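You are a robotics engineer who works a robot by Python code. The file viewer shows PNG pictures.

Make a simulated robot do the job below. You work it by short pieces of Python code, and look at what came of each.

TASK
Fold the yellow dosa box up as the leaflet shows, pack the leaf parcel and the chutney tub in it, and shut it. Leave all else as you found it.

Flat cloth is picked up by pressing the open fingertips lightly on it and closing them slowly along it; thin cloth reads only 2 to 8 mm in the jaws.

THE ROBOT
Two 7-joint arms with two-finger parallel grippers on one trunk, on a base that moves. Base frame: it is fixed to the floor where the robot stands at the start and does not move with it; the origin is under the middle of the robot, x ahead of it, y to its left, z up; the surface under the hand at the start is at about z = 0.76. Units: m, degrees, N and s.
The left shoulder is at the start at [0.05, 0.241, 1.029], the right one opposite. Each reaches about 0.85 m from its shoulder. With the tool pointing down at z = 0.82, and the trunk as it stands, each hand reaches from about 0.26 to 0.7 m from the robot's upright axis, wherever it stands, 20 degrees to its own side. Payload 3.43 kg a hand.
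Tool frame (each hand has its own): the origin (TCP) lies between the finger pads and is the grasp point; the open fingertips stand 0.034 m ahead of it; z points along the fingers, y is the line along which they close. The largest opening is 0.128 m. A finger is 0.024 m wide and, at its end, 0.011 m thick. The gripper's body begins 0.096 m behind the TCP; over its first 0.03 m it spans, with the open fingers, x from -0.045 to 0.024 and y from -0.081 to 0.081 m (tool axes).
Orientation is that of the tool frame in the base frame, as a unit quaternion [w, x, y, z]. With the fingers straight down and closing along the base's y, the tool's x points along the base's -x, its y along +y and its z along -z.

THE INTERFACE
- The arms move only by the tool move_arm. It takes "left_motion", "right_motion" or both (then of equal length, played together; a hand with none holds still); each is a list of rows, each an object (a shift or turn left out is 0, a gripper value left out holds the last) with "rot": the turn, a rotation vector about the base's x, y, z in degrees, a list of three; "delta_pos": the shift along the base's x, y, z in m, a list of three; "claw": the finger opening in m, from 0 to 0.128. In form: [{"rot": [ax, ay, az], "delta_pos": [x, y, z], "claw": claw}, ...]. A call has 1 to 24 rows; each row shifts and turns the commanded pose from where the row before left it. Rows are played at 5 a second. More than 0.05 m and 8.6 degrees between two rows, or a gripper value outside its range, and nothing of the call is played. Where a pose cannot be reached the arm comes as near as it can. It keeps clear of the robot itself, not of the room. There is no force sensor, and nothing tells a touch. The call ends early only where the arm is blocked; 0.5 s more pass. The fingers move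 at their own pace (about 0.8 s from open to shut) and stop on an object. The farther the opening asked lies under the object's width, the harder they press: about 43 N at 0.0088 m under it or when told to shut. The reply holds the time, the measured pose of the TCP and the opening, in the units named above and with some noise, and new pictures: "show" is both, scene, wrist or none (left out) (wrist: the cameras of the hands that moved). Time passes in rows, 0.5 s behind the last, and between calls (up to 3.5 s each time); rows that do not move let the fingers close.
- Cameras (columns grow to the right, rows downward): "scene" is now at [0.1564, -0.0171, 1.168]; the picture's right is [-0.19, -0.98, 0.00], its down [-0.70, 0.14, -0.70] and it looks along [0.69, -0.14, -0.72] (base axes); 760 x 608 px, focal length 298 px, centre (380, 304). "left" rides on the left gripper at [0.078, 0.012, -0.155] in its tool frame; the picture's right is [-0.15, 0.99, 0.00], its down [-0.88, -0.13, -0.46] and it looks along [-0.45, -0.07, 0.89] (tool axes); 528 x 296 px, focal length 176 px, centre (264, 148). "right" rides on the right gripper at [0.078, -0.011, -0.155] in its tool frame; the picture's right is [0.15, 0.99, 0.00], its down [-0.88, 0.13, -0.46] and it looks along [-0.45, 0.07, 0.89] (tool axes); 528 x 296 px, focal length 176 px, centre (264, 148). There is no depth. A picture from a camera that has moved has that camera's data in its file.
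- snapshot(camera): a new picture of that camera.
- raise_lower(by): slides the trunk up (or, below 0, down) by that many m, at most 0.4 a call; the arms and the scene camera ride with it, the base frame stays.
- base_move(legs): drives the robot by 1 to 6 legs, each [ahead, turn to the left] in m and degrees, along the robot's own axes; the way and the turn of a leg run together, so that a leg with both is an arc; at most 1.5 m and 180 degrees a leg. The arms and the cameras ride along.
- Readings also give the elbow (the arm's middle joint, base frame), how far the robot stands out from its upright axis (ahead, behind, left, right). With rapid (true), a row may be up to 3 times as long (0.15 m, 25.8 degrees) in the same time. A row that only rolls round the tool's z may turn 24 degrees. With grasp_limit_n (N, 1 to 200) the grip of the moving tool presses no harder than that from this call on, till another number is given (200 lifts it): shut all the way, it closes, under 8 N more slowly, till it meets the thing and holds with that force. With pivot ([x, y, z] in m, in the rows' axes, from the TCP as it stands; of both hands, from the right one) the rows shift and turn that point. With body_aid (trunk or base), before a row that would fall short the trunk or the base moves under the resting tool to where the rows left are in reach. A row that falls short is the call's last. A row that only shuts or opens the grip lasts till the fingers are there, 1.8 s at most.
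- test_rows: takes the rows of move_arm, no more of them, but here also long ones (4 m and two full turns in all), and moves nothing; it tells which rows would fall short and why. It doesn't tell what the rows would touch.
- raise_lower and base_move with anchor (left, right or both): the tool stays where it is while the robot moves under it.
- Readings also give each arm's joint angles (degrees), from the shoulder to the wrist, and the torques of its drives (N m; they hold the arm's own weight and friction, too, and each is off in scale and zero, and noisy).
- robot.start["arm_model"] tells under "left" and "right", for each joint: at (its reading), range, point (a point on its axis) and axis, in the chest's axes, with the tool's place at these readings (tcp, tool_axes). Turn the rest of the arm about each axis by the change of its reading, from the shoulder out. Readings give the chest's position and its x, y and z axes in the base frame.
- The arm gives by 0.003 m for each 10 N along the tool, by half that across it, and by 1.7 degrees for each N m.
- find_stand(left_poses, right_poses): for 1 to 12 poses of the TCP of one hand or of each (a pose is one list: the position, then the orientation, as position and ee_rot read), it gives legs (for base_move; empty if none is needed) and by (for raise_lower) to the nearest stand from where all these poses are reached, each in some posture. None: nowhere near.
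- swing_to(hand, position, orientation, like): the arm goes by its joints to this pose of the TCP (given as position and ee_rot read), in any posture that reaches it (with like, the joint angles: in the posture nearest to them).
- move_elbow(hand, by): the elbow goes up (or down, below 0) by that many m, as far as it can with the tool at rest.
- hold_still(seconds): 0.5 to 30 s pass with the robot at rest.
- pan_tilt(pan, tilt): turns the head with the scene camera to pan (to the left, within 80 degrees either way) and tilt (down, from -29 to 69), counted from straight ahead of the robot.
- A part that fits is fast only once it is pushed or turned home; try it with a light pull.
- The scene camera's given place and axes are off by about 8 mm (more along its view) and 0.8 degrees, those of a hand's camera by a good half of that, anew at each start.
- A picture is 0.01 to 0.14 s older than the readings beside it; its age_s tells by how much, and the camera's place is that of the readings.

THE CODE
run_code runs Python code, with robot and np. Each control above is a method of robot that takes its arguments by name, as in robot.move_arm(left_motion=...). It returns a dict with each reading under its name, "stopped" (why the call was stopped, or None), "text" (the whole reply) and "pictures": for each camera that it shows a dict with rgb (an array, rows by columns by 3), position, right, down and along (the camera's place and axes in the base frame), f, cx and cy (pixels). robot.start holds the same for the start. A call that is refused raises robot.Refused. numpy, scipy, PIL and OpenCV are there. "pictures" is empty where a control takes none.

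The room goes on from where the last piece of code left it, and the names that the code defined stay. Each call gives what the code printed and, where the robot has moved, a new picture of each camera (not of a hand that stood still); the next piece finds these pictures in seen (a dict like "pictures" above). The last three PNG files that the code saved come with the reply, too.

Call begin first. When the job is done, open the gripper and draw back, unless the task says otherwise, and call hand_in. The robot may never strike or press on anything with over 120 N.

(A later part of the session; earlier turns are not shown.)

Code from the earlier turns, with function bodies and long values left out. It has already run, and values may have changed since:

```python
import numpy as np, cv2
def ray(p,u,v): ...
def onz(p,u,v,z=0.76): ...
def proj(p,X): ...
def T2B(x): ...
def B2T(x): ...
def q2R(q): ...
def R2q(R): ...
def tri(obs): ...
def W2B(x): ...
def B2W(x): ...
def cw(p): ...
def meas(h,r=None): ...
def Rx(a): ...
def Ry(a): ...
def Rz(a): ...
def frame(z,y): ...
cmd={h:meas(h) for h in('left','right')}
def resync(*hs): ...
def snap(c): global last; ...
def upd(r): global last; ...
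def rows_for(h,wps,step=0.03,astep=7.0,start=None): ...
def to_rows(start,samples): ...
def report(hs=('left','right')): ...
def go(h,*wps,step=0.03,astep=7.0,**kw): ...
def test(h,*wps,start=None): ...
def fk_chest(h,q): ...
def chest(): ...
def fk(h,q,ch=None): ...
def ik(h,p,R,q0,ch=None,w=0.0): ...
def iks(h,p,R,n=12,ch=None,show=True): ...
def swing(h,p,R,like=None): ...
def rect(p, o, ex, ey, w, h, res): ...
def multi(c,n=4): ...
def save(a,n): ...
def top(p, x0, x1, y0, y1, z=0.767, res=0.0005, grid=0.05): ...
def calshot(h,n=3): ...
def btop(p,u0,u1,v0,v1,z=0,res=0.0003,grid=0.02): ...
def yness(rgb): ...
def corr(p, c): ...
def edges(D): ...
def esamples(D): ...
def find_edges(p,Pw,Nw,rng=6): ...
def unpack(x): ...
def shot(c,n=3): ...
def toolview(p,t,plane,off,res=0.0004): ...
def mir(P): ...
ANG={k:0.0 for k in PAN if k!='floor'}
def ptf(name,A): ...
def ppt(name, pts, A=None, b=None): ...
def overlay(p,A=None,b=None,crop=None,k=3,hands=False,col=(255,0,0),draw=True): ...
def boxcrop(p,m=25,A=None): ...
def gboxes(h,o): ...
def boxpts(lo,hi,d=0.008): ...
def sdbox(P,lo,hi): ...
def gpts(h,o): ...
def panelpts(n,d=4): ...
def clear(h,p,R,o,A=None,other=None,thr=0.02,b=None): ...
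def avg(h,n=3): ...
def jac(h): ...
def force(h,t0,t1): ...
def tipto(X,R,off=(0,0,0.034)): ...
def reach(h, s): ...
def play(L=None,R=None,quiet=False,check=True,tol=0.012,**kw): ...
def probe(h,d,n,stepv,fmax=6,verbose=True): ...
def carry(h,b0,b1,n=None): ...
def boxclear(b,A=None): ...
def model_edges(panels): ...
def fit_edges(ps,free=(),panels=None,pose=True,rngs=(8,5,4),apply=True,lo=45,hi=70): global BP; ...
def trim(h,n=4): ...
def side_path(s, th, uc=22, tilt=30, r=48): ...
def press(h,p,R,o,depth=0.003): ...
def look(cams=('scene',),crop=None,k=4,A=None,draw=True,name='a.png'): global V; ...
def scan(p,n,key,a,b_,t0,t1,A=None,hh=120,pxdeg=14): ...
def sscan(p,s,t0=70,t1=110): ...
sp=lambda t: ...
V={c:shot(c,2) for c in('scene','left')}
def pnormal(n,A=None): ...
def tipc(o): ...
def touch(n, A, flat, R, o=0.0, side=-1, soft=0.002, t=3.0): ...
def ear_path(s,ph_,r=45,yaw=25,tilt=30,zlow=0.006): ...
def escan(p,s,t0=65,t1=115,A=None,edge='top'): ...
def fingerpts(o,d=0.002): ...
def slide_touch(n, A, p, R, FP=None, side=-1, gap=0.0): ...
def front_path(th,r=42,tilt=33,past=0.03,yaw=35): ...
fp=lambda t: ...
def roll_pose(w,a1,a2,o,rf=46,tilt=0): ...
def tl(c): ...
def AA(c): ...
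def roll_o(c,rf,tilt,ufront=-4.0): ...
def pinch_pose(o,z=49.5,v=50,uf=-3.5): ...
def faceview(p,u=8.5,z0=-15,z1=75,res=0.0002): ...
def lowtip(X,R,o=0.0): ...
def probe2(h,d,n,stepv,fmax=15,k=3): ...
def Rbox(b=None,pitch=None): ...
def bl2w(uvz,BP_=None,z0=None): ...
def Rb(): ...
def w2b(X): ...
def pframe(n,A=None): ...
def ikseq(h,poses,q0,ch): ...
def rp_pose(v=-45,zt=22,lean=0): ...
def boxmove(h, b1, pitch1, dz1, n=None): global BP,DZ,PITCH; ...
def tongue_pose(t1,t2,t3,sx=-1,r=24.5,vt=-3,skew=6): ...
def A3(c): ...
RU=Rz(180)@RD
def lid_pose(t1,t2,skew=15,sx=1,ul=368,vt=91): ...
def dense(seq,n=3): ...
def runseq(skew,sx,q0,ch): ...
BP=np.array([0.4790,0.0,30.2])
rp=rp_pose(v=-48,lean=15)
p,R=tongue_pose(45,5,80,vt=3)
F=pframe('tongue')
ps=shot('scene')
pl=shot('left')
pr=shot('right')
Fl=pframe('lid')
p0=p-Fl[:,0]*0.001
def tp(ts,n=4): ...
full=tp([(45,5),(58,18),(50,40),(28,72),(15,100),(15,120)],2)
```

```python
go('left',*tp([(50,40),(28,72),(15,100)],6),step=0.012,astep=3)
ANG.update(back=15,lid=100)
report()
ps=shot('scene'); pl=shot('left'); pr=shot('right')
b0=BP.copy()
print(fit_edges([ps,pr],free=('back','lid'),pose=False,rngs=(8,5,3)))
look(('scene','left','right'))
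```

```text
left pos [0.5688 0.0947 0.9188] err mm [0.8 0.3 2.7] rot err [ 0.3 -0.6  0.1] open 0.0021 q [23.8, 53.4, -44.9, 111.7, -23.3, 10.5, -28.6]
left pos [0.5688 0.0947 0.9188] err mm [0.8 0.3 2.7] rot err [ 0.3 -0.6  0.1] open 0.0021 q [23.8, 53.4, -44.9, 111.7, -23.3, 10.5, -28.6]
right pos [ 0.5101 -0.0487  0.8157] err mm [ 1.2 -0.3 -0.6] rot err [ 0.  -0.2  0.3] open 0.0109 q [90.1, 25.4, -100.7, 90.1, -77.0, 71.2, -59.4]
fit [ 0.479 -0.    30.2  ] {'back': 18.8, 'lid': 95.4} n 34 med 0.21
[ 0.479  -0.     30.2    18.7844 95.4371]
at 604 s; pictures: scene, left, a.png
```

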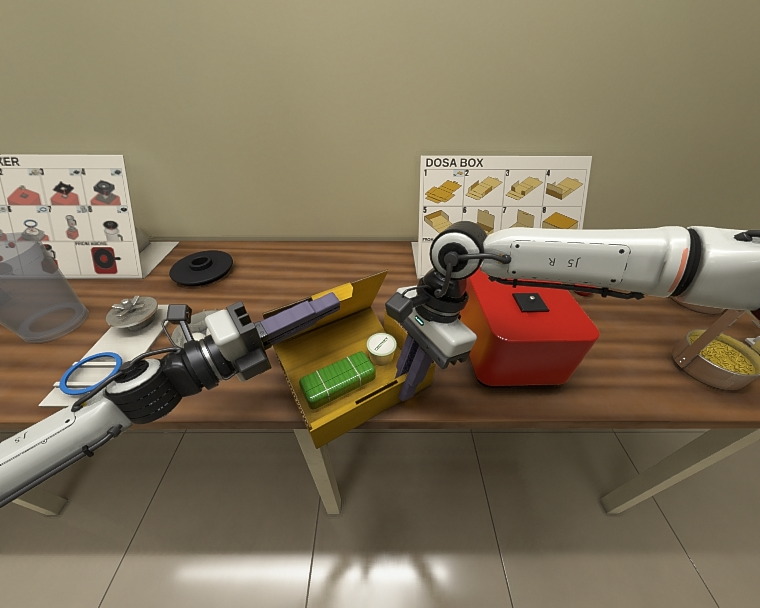

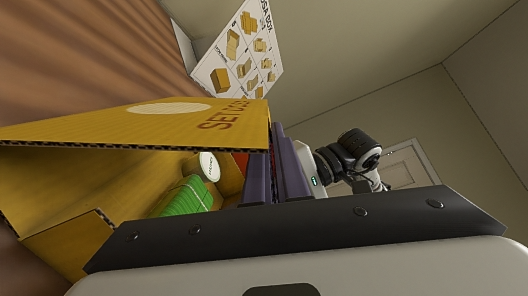

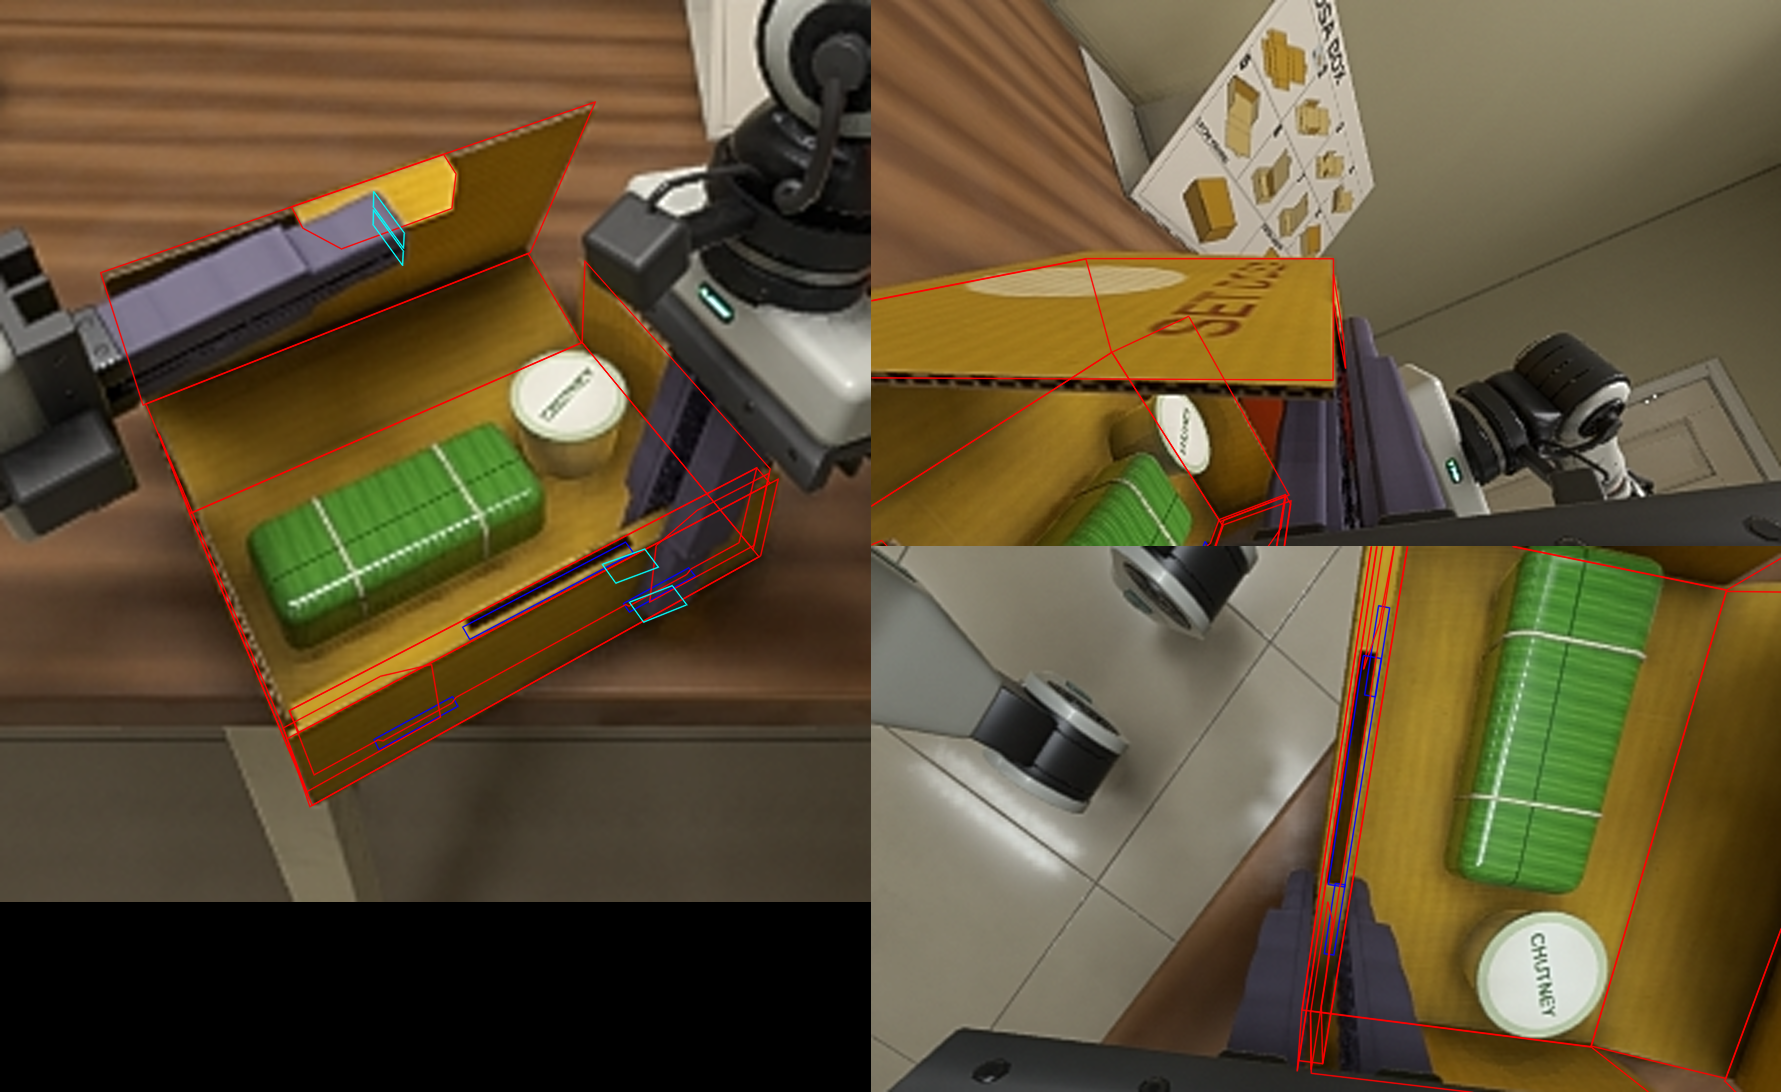

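```python
p,R=tongue_pose(12,124,80,vt=3)
print(clear('left',p,R,0.003,A3((15,120,80)),other=(rp[0],rp[1],0.011),thr=0.04))
go('left',*tp([(15,100),(12,124)],8),step=0.012,astep=3)
ANG.update(back=16,lid=119)
report()
ps=shot('scene'); pl=shot('left'); pr=shot('right')
print(fit_edges([ps,pr,pl],free=('back','lid'),pose=False,rngs=(8,5,3)))
look(('scene','left','right'))
```

```text
[(-2.5, 'f+tip', 'tongue'), (16.6, 'f+tip', 'lid'), (16.8, 'body', 'sL'), (27.3, 'body', 'table'), (69.4, 'other', 'body')]
left pos [0.5321 0.0728 0.8715] err mm [ 0.8 -0.3  1.8] rot err [ 0.2 -0.2  0.1] open 0.0021 q [8.0, 44.1, -35.3, 111.0, -34.9, 15.6, -50.9]
left pos [0.5321 0.0728 0.8715] err mm [ 0.8 -0.3  1.8] rot err [ 0.2 -0.2  0.1] open 0.0021 q [8.0, 44.1, -35.3, 111.0, -34.9, 15.6, -50.9]
right pos [ 0.51   -0.0486  0.8157] err mm [ 1.1 -0.3 -0.6] rot err [ 0.  -0.2  0.3] open 0.0109 q [90.1, 25.4, -100.7, 90.1, -77.0, 71.2, -59.4]
fit [ 0.479 -0.    30.2  ] {'back': 14.6, 'lid': 120.7} n 54 med 0.33
[  0.479   -0.      30.2     14.5553 120.7343]
at 606 s; pictures: scene, left, a.png
```

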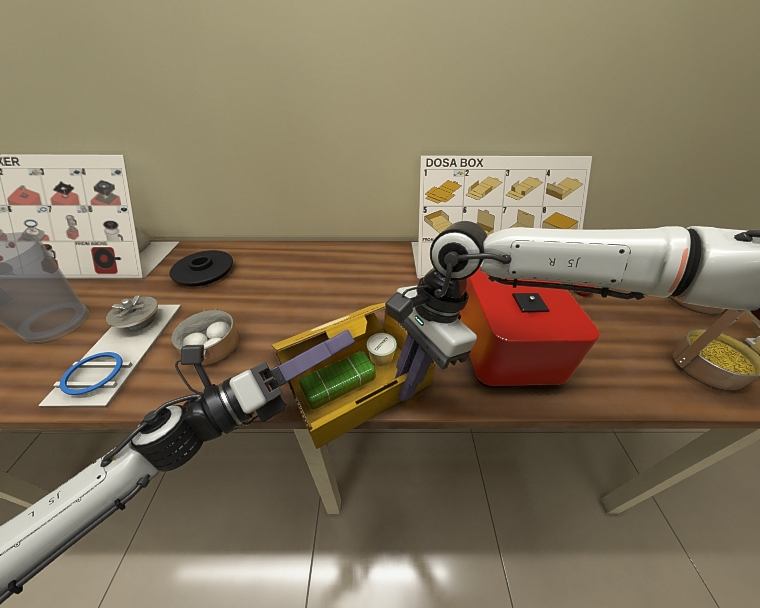

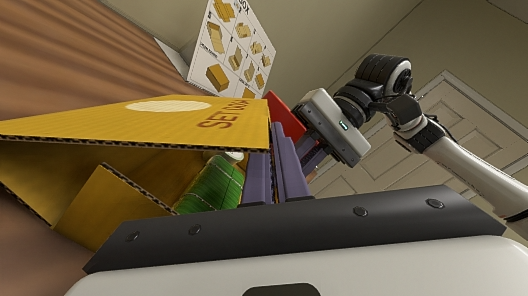

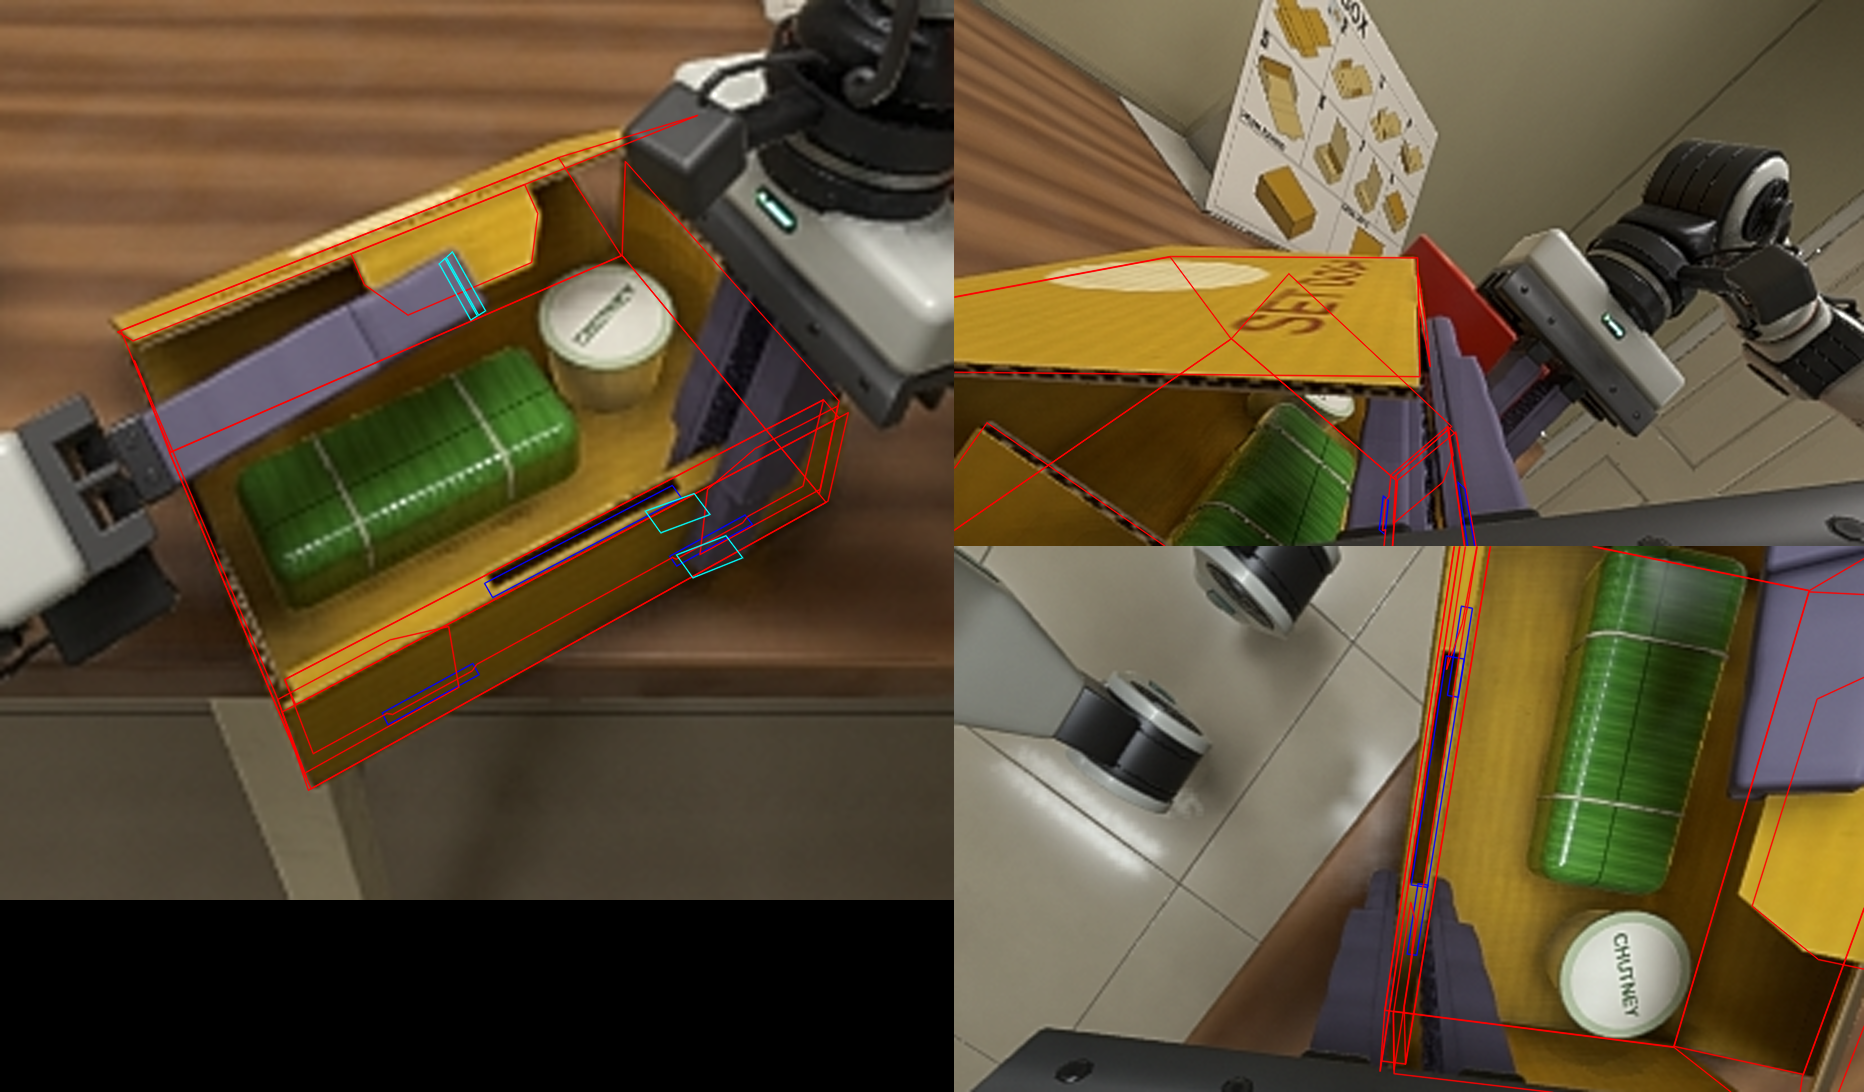

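```python
go('left',*tp([(12,124),(28,101),(45,77)],6),step=0.012,astep=3)
p,R=cmd['left']
go('left',(p,R,0.012),quiet=True)
go('left',(p,R,0.034))
ANG.update(back=45,lid=77)
ps=shot('scene'); pl=shot('left'); pr=shot('right')
print(fit_edges([ps,pr,pl],free=('back','lid'),pose=False,rngs=(8,5,3)))
look(('scene','left','right'))
```

```text
left pos [0.5403 0.0775 0.9312] err mm [ 0.4 -0.5 -0.8] rot err [ 0.3 -0.2  0.1] open 0.0021 q [21.3, 54.6, -44.5, 118.6, -26.7, 5.7, -32.7]
left pos [0.5402 0.0774 0.9314] err mm [ 0.4 -0.6 -0.6] rot err [ 0.4 -0.3  0.1] open 0.0343 q [21.3, 54.6, -44.5, 118.6, -26.7, 5.7, -32.7]
fit [ 0.479 -0.    30.2  ] {'back': 38.4, 'lid': 80.4} n 37 med 0.66
[ 0.479  -0.     30.2    38.4251 80.3544]
at 611 s; pictures: scene, left, a.png
```

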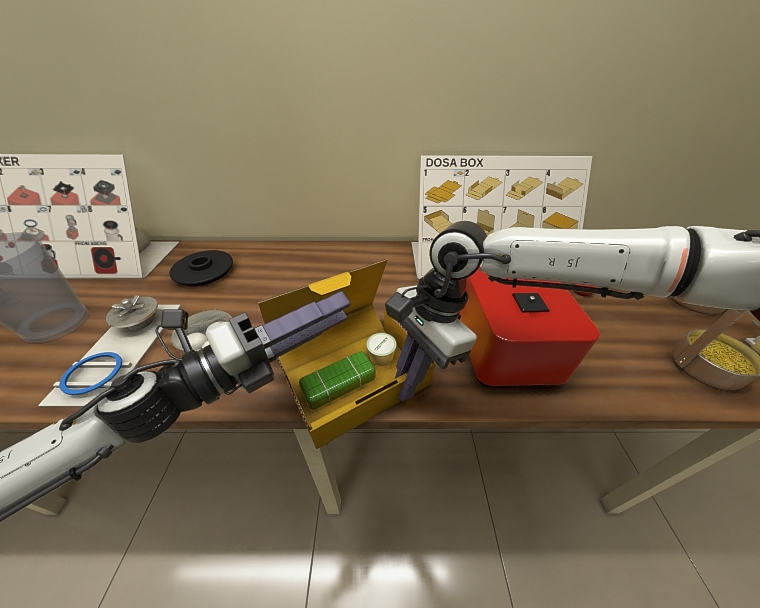

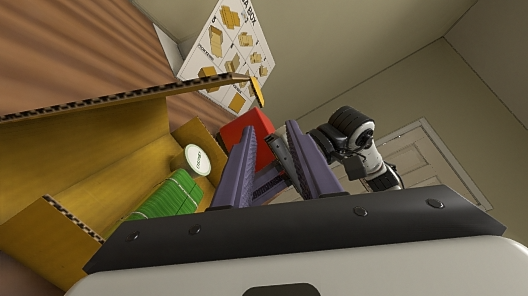

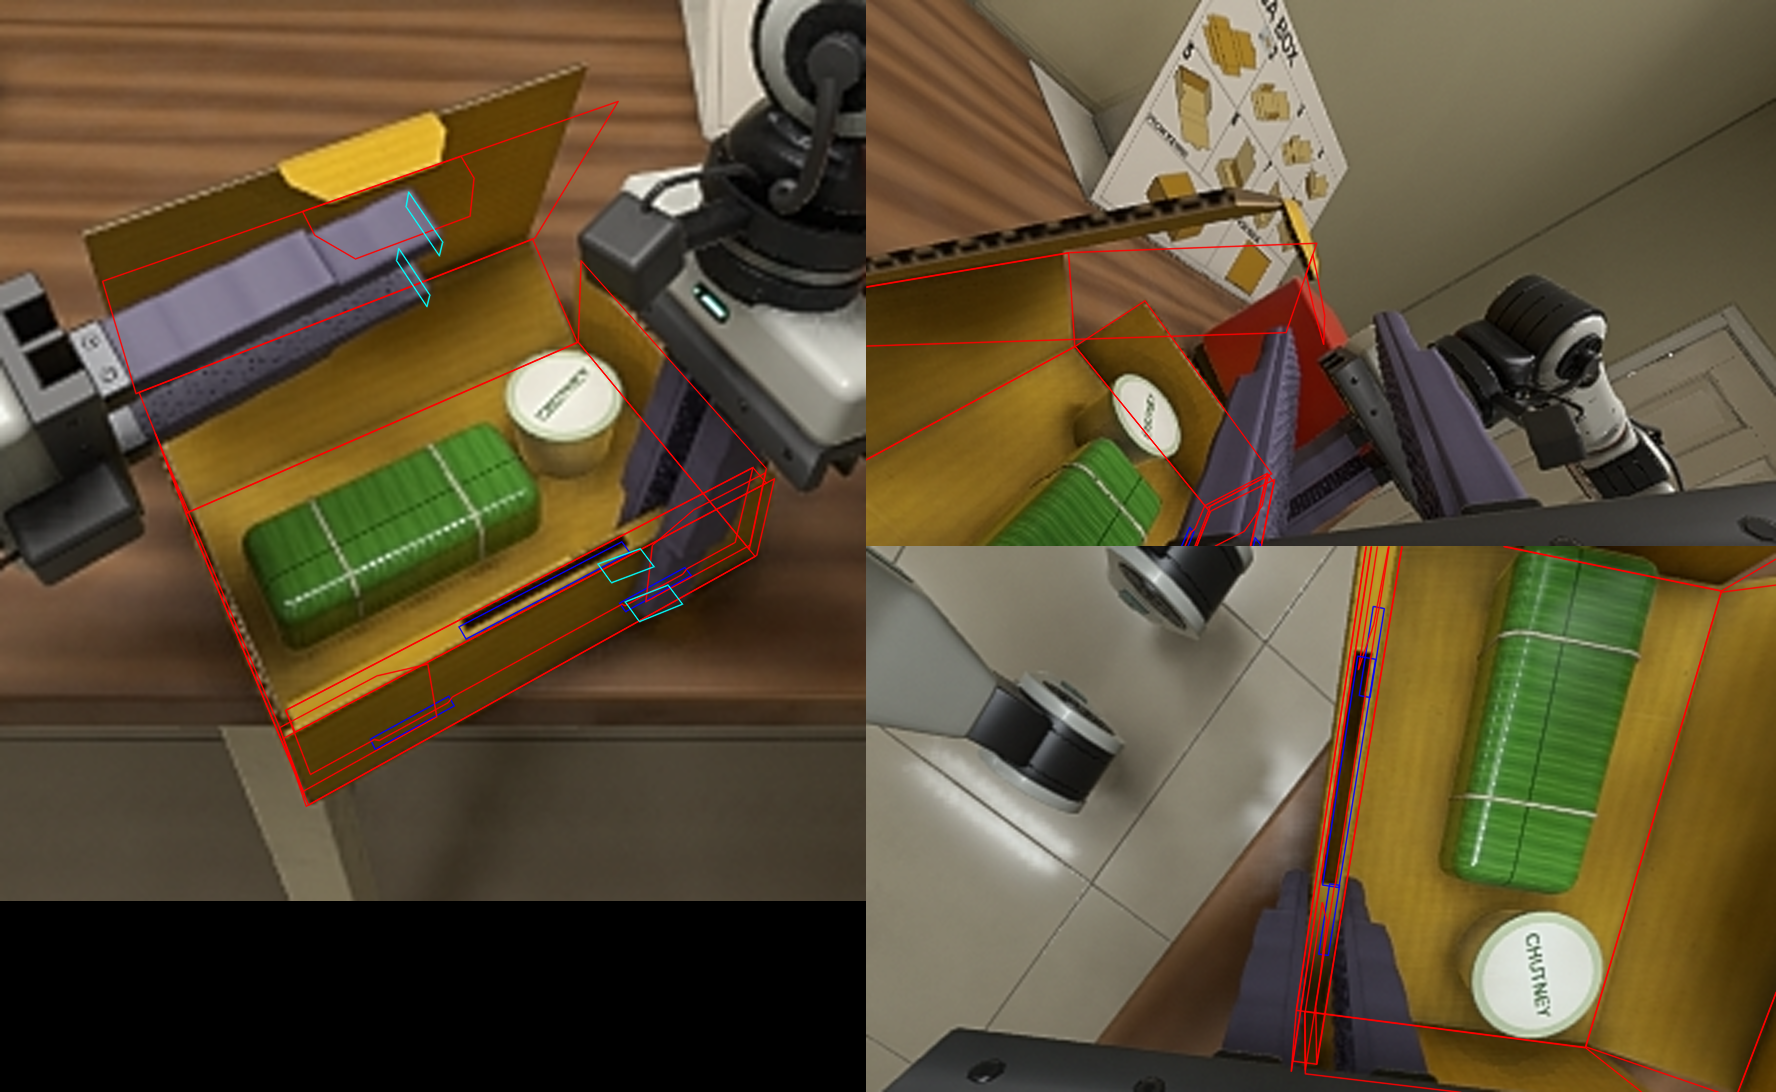

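```python
from scipy.optimize import least_squares
ps=V['scene']; pl=V['left']
def res(x):
    A=A3((x[0],x[1],80))
    r=[]
    r+=list(np.ravel(proj(ps,ppt('lid',(382,113),A)))-[259.3,301.5])
    r+=list(np.ravel(proj(ps,ppt('lid',(382,-113),A)))-[387,260])
    r+=list(np.ravel(proj(pl,ppt('lid',(382,113),A)))-[229.5,73])
    return r
o=least_squares(res,[42,68]); print(o.x,np.round(o.fun,1))
ANG.update(back=o.x[0],lid=o.x[1])
print(fit_edges([ps,pl],free=('back','lid'),pose=False,rngs=(4,3,3)))
look(('scene','left'))
```

```text
[33.0775 77.5587] [-1.6  1.   0.6 -0.5 -0.  -0. ]
fit [ 0.479 -0.    30.2  ] {'back': 34.3, 'lid': 76.0} n 57 med 0.41
[ 0.479  -0.     30.2    34.3306 75.983 ]
at 611 s; pictures: a.png
```

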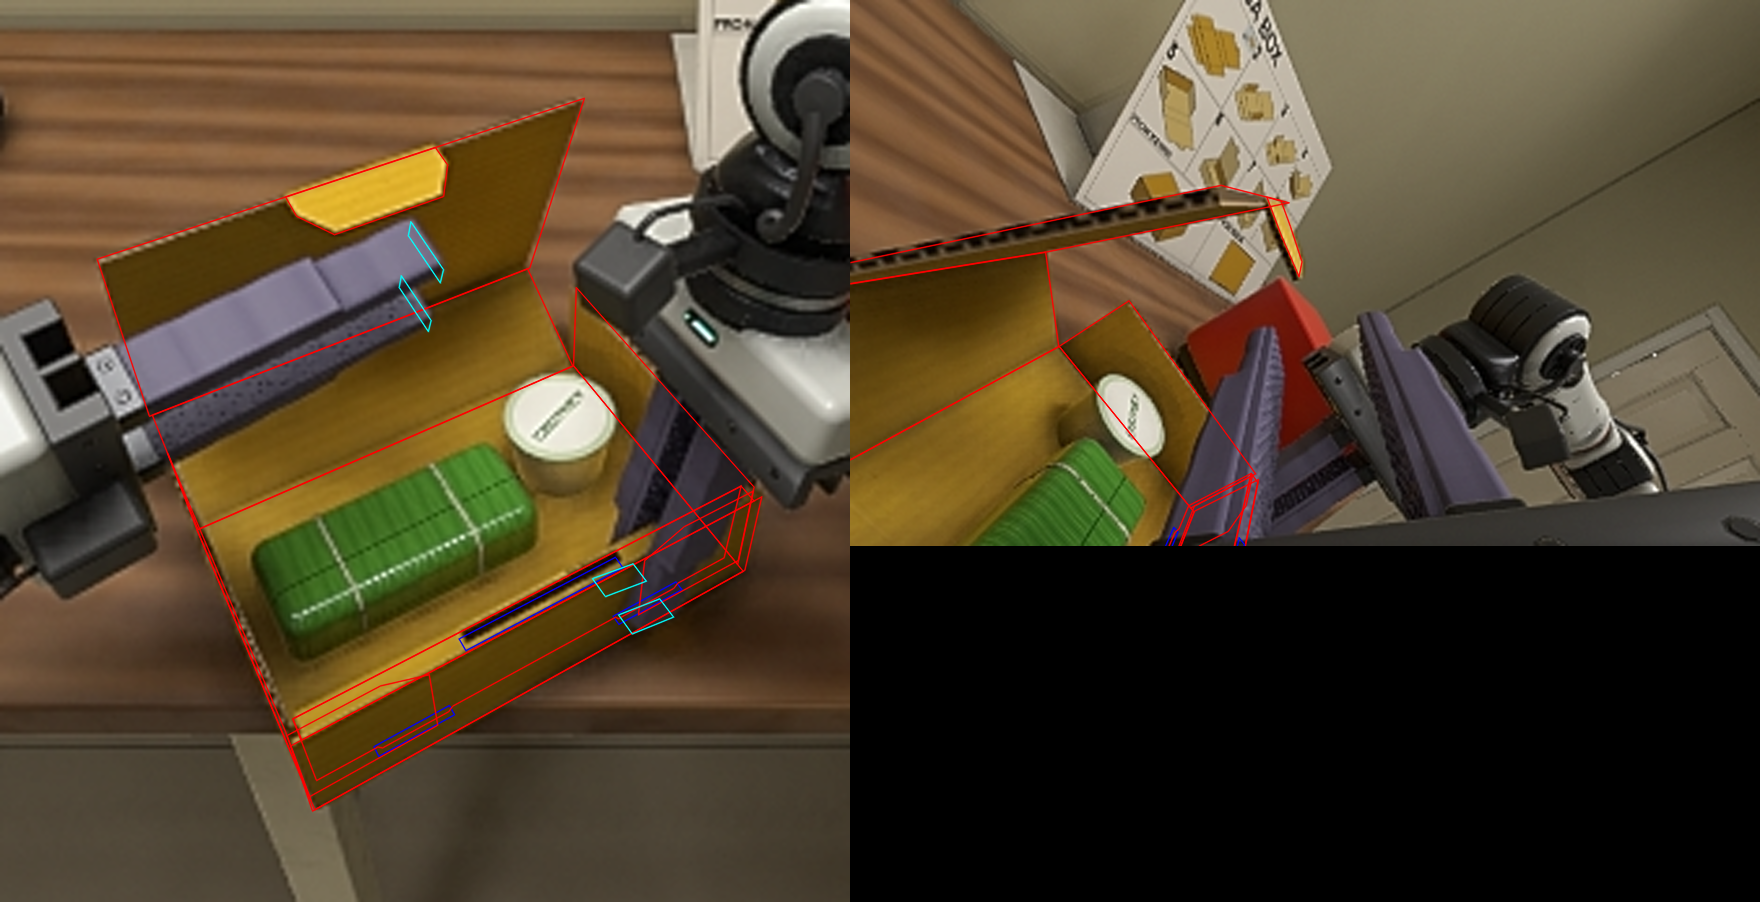

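```python
ANG.update(back=34.2,lid=76.2)
p,R=cmd['left']; vv=pframe('lid')[:,1]
go('left',(p+vv*0.13,R,0.034),step=0.025)
seqB=[(34.2,76.2),(60,80),(80,86),(83,87),(86,88)]
c0,Rc=chest()
for skew in (0,8):
    for t in (seqB[0],seqB[-1]):
        p,R=lid_pose(*t,skew=skew,sx=-1,ul=367-0.2*skew,vt=92)
        print(skew,t,p.round(3),[c for c in clear('left',p,R,0.003,A3((*t,80)),thr=0.04) if c[2]!='lid'])
        iks('left',p,R,n=10)
```

```text
left pos [0.4747 0.1895 0.9306] err mm [ 0.2 -0.9 -1.4] rot err [ 0.4 -0.2  0. ] open 0.0343 q [-23.6, 64.7, -1.0, 123.7, -12.7, 25.0, -44.7]
0 (34.2, 76.2) [0.554 0.189 0.934] [(28.9, 'cam', 'eggs')]
[  4.  44.  -4. 106. -56.  46.  87.] margin 38 elbow [0.15 0.46 0.88]
[ 11.  61. -23. 106. -29.  34.  68.] margin 38 elbow [0.16 0.51 0.95]
[  5.  26.  10. 106. 104. -64. -83.] margin 38 elbow [0.15 0.38 0.83]
[  62.   75.  -90.  106. -155.  -33. -155.] margin 9 elbow [0.2  0.53 1.06]
0 (86, 88) [0.431 0.118 0.84 ] [(2.9, 'f-tip', 'sL'), (6.0, 'f-tip', 'flap'), (6.0, 'f-tip', 'spine'), (8.5, 'f-tip', 'eL'), (10.3, 'f-tip', 'front')]
[-23.  24.   2. 120. -71.  50.  12.] margin 24 elbow [0.02 0.37 0.83]
[-20.  48. -15. 120. -39.  29. -11.] margin 24 elbow [0.06 0.47 0.9 ]
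[ 26.  72. -76. 120.  42.  30. -80.] margin 24 elbow [0.16 0.53 1.  ]
[ -22.   11.   10.  120.   99.  -63. -164.] margin 8 elbow [0.01 0.3  0.81]
8 (34.2, 76.2) [0.553 0.188 0.937] []
[  5.  49.  -5. 112. -68.  43. 102.] margin 32 elbow [0.15 0.47 0.9 ]
[  5.  32.   7. 112.  97. -59. -72.] margin 32 elbow [0.15 0.41 0.84]
[-53. 121.  14. 112.  67.  42.  -3.] margin 13 elbow [0.25 0.5  1.18]
[  79.   78. -104.  112. -158.  -23. -149.] margin 6 elbow [0.19 0.54 1.08]
8 (86, 88) [0.428 0.116 0.84 ] [(3.0, 'f-tip', 'sL'), (6.0, 'f-tip', 'flap'), (6.0, 'f-tip', 'spine'), (8.6, 'f-tip', 'eL'), (9.2, 'f-tip', 'front')]
[-29.  22.   1. 125. -77.  40.  13.] margin 19 elbow [-0.01  0.36  0.84]
[-27.  41. -11. 125. -53.  22.  -3.] margin 19 elbow [0.02 0.44 0.88]
[  16.   71.  -70.  125.   63.   27. -105.] margin 19 elbow [0.15 0.53 0.99]
[ -28.   11.    7.  125.   96.  -51. -164.] margin 8 elbow [-0.02  0.3   0.83]
at 612 s; pictures: scene, left
```

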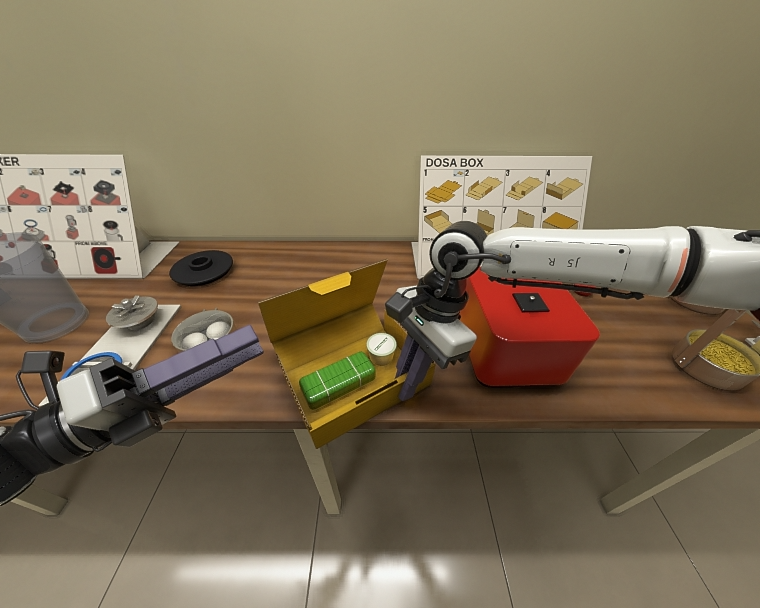

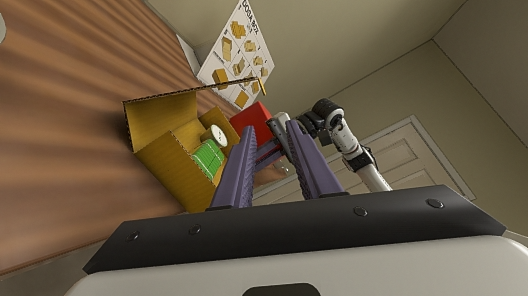

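```python
def LP(t1,t2): return lid_pose(t1,t2,skew=3,sx=-1,ul=366,vt=92)
p,R=LP(34.2,76.2)
p0,R0=cmd['left']
from scipy.spatial.transform import Rotation as Rot, Slerp
sl=Slerp([0,1],Rot.from_matrix([R0,R]))
pre=p+vv*0.05
for t in np.linspace(0,1,6):
    print(round(t,1),clear('left',p0+(pre-p0)*t,sl(t).as_matrix(),0.034,thr=0.04))
t=test('left',(pre,R),(p,R),*[LP(*x) for x in dense(seqB,2)[1:]])
go('left',(pre,R,0.03),step=0.02,astep=6)
trim('left')
look(('scene','left'))
```

```text
0.0 []
0.2 []
0.4 []
0.6 []
0.8 []
1.0 []
every row is in reach
left pos [0.5287 0.2306 0.9325] err mm [ 0.4 -1.7 -1.8] rot err [-0.2 -0.1 -0.2] open 0.0299 q [13.2, 78.7, -35.4, 108.5, 2.2, 35.1, 43.7]
trim left [ 0.5 -1.6 -1.9] [-0.13 -0.27 -0.02]
at 618 s; pictures: scene, left, a.png
```

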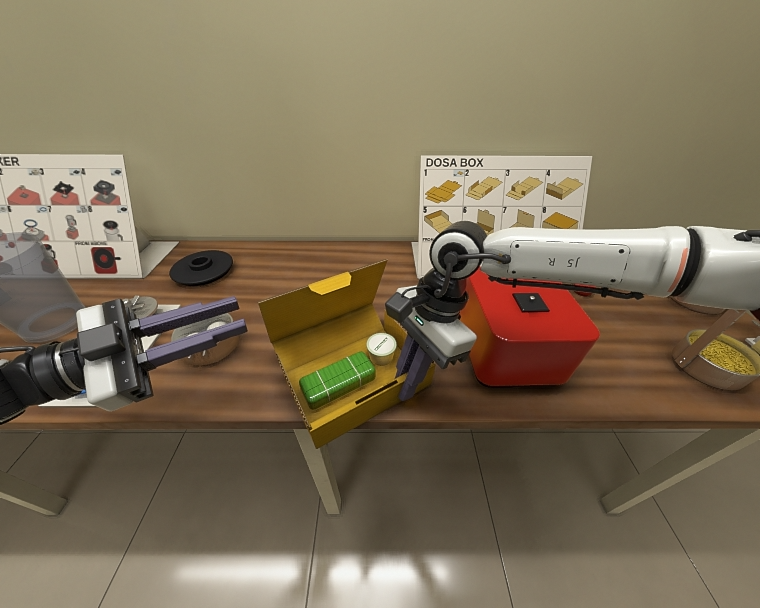

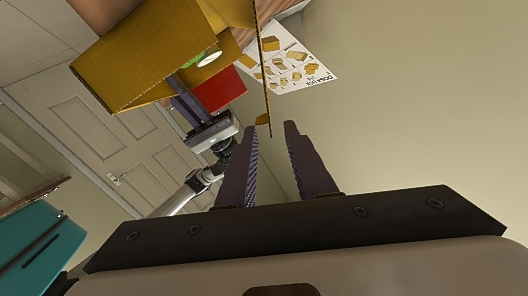

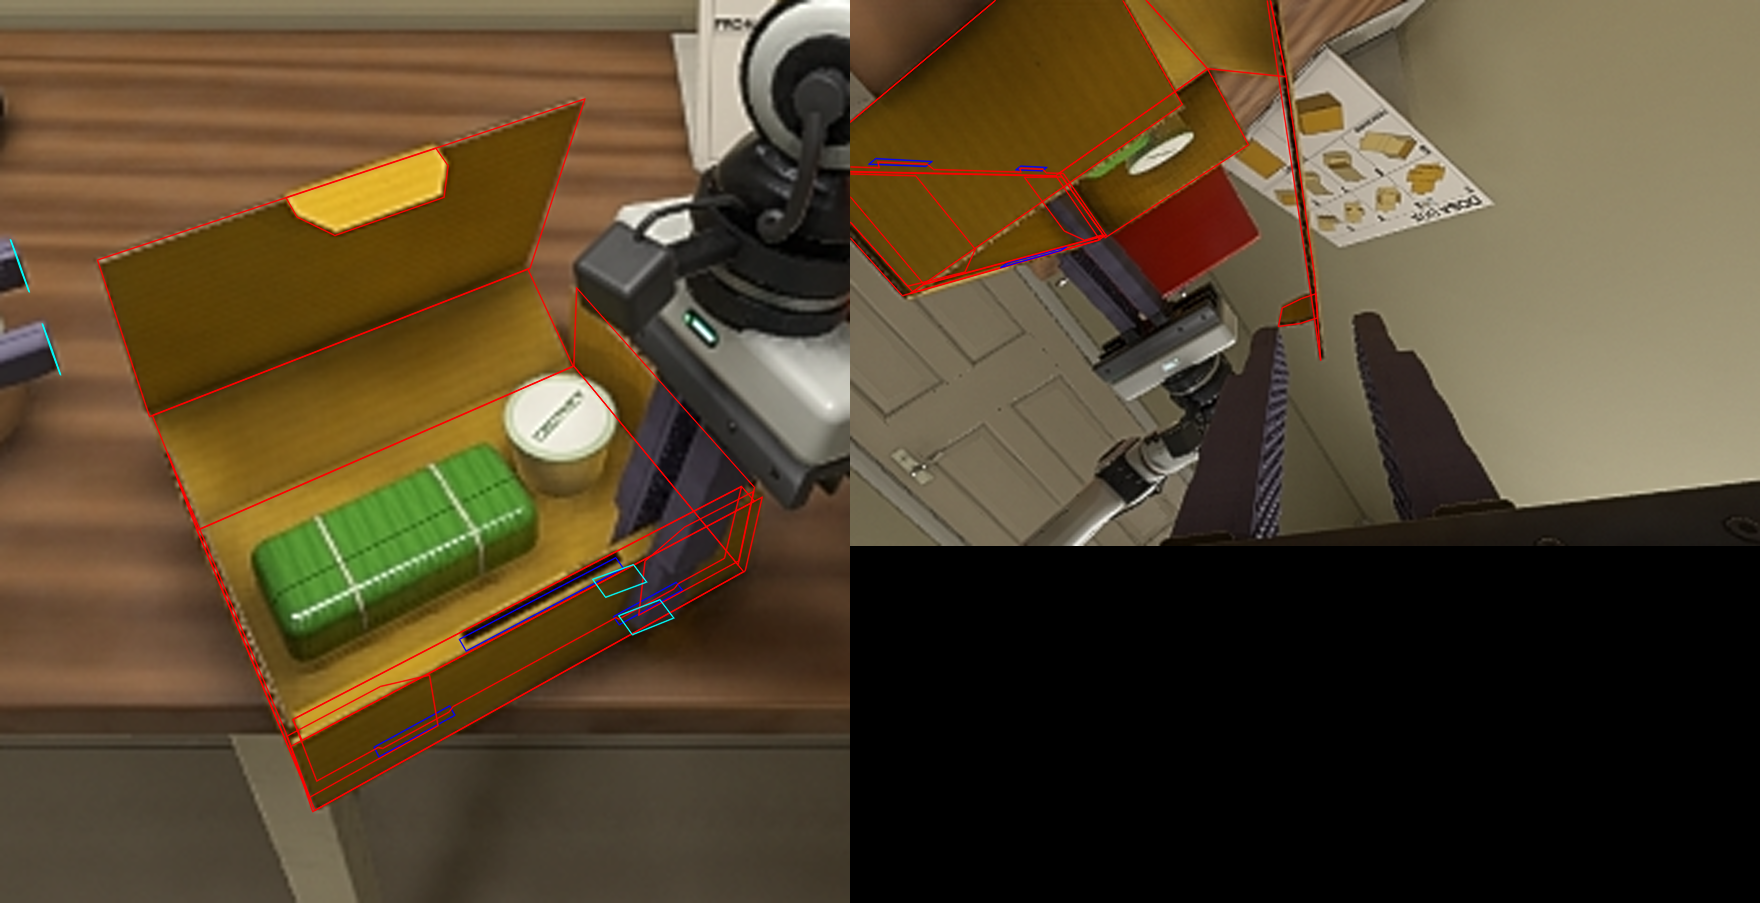

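```python
p,R=cmd['right']
go('right',(p,R,0.04),quiet=True)
go('right',(p-R[:,2]*0.05,R,0.04),(p-R[:,2]*0.09+[0,0,0.01],R,0.04),step=0.02)
Rbk=Rz(BP[2])@Ry(-25)@RU
def backstop(u,v=12,z=42): 
    return bl2w(np.array([u,v,z])/1000.)-0.034*Rbk[:,2]-0.012*Rbk[:,0]
pb=backstop(-6); print(pb,w2b(pb))
for t in [(34,76),(50,78),(65,81),(80,86),(86,88)]:
    lp=LP(*t)
    print(t,[c for c in clear('right',pb,Rbk,0.11,A3((*t,80)),other=(lp[0],lp[1],0.003),thr=0.04) if c[2] not in('spine','flap','eL','eR','table','floor')])
p1,R1=cmd['right']
hi=backstop(-35,v=-10,z=110)
sl=Slerp([0,1],Rot.from_matrix([R1,Rbk]))
for t in np.linspace(0,1,5): print(round(t,2),clear('right',p1+(hi-p1)*t,sl(t).as_matrix(),0.04,thr=0.04))
test('right',(hi,Rbk),(backstop(-25),Rbk),(pb,Rbk))
```

```text
right pos [ 0.5217 -0.0683  0.9101] err mm [ 1.1  0.2 -3.2] rot err [ 0.  -0.2  0.5] open 0.0396 q [98.6, 28.0, -95.8, 89.1, -69.4, 80.9, -61.5]
[ 0.446  -0.0053  0.8292] [-31.2447  12.      67.743 ]
(34, 76) [(3.0, 'f-tip', 'front')]
(50, 78) [(3.0, 'f-tip', 'front')]
(65, 81) [(3.0, 'f-tip', 'front')]
(80, 86) [(3.0, 'f-tip', 'front'), (39.8, 'other', 'f-tip')]
(86, 88) [(3.0, 'f-tip', 'front'), (17.0, 'f+tip', 'tongue'), (25.0, 'other', 'f-tip')]
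0.0 []
0.25 []
0.5 []
0.75 []
1.0 []
every row is in reach
at 620 s; pictures: scene, right
```

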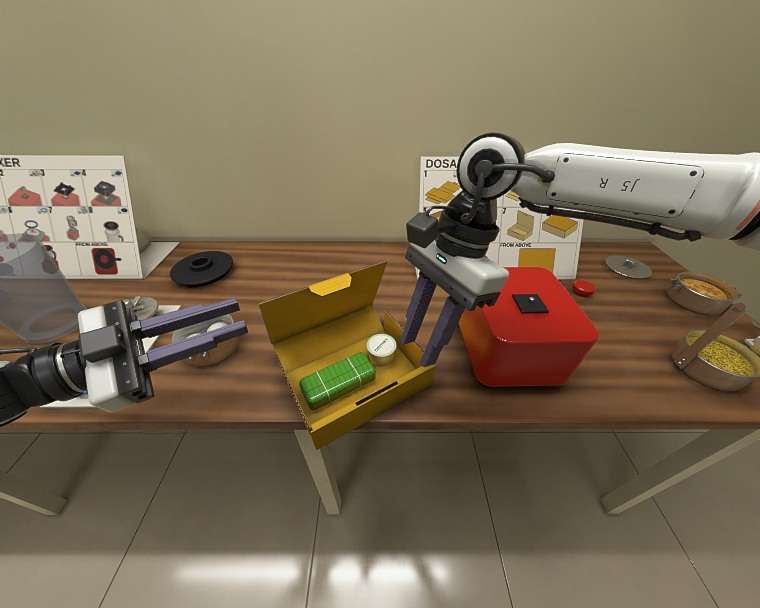

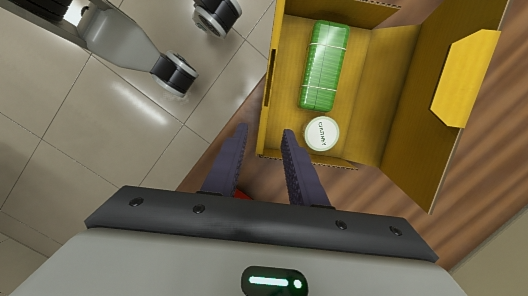

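```python
ps0=shot('scene')
go('right',(hi,Rbk,0.11),step=0.02,astep=7,quiet=True)
go('right',(backstop(-25),Rbk,0.11),step=0.02)
trim('right')
look(('scene','left','right'))
```

```text
right pos [ 0.43   -0.0152  0.8277] err mm [ 0.4 -0.3 -1.5] rot err [0.1 0.3 0.4] open 0.1101 q [97.4, 22.7, -110.5, 127.9, -121.4, 66.9, 83.4]
trim right [ 0.2 -0.5 -1.3] [0.03 0.25 0.25]
at 626 s; pictures: scene, right, a.png
```

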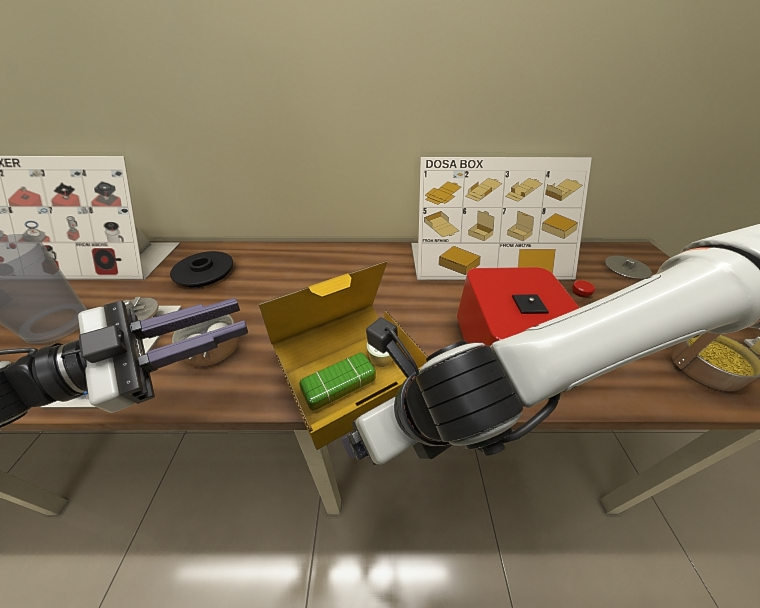

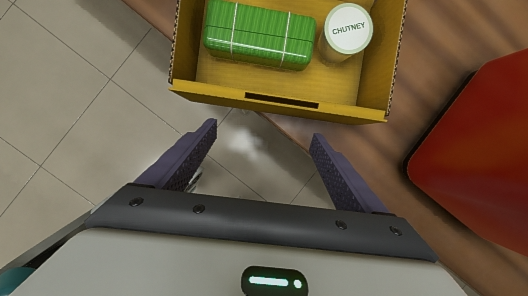

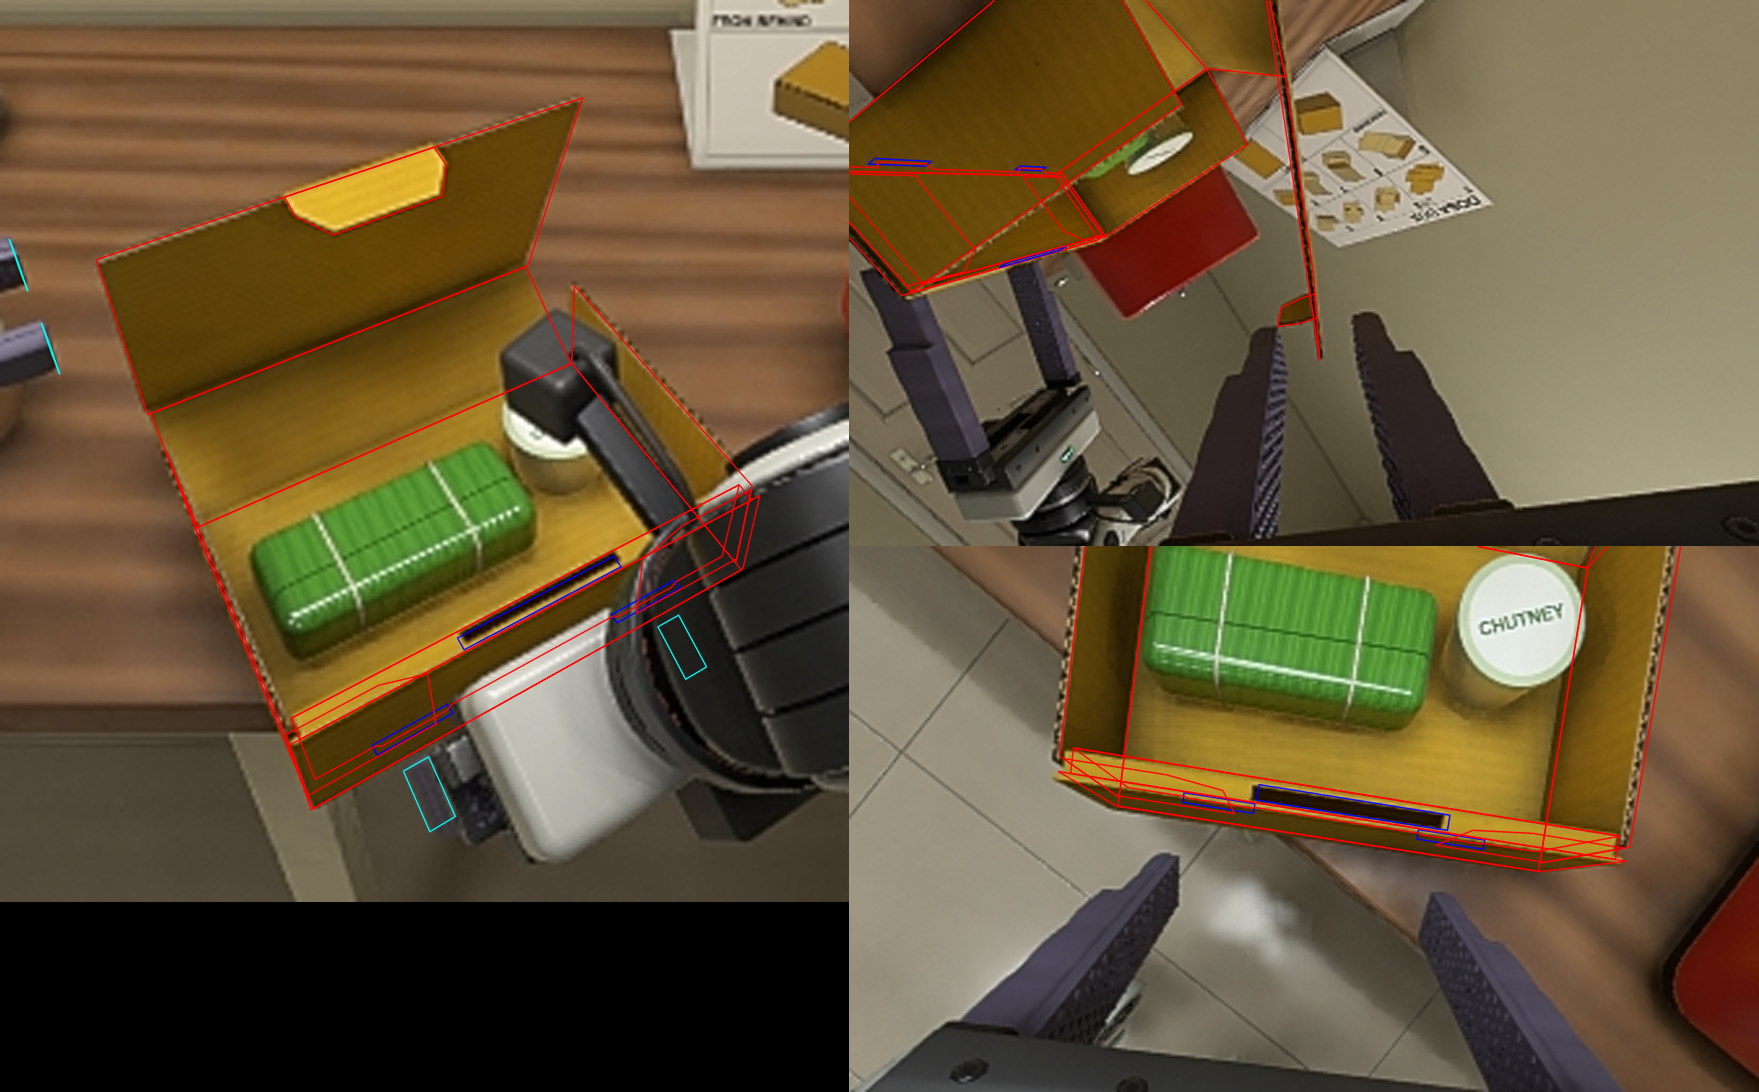

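```python
go('right',(backstop(-5.5),Rbk,0.11),step=0.008)
p,R=LP(34.2,76.2)
go('left',(p,R,0.03),step=0.015)
go('left',(p,R,0.012),quiet=True,grasp_limit_n=30)
go('left',(p,R,0.0))
look(('scene','left','right'))
```

```text
right pos [ 0.4474 -0.0034  0.8286] err mm [ 1.1  1.6 -0.6] rot err [0.1 0.1 0. ] open 0.1101 q [97.2, 20.8, -109.5, 123.8, -119.9, 66.4, 81.4]
left pos [0.5556 0.1886 0.9349] err mm [ 2.1 -0.5  0.6] rot err [-0.1 -0.2 -0. ] open 0.0299 q [24.6, 70.5, -43.0, 107.6, -9.2, 28.7, 53.2]
left pos [0.554  0.1911 0.9361] err mm [0.5 2.  1.8] rot err [ 0.3  0.1 -0.1] open 0.002 q [25.2, 70.9, -43.5, 108.0, -9.6, 28.2, 54.0]
at 630 s; pictures: scene, right, left, a.png
```

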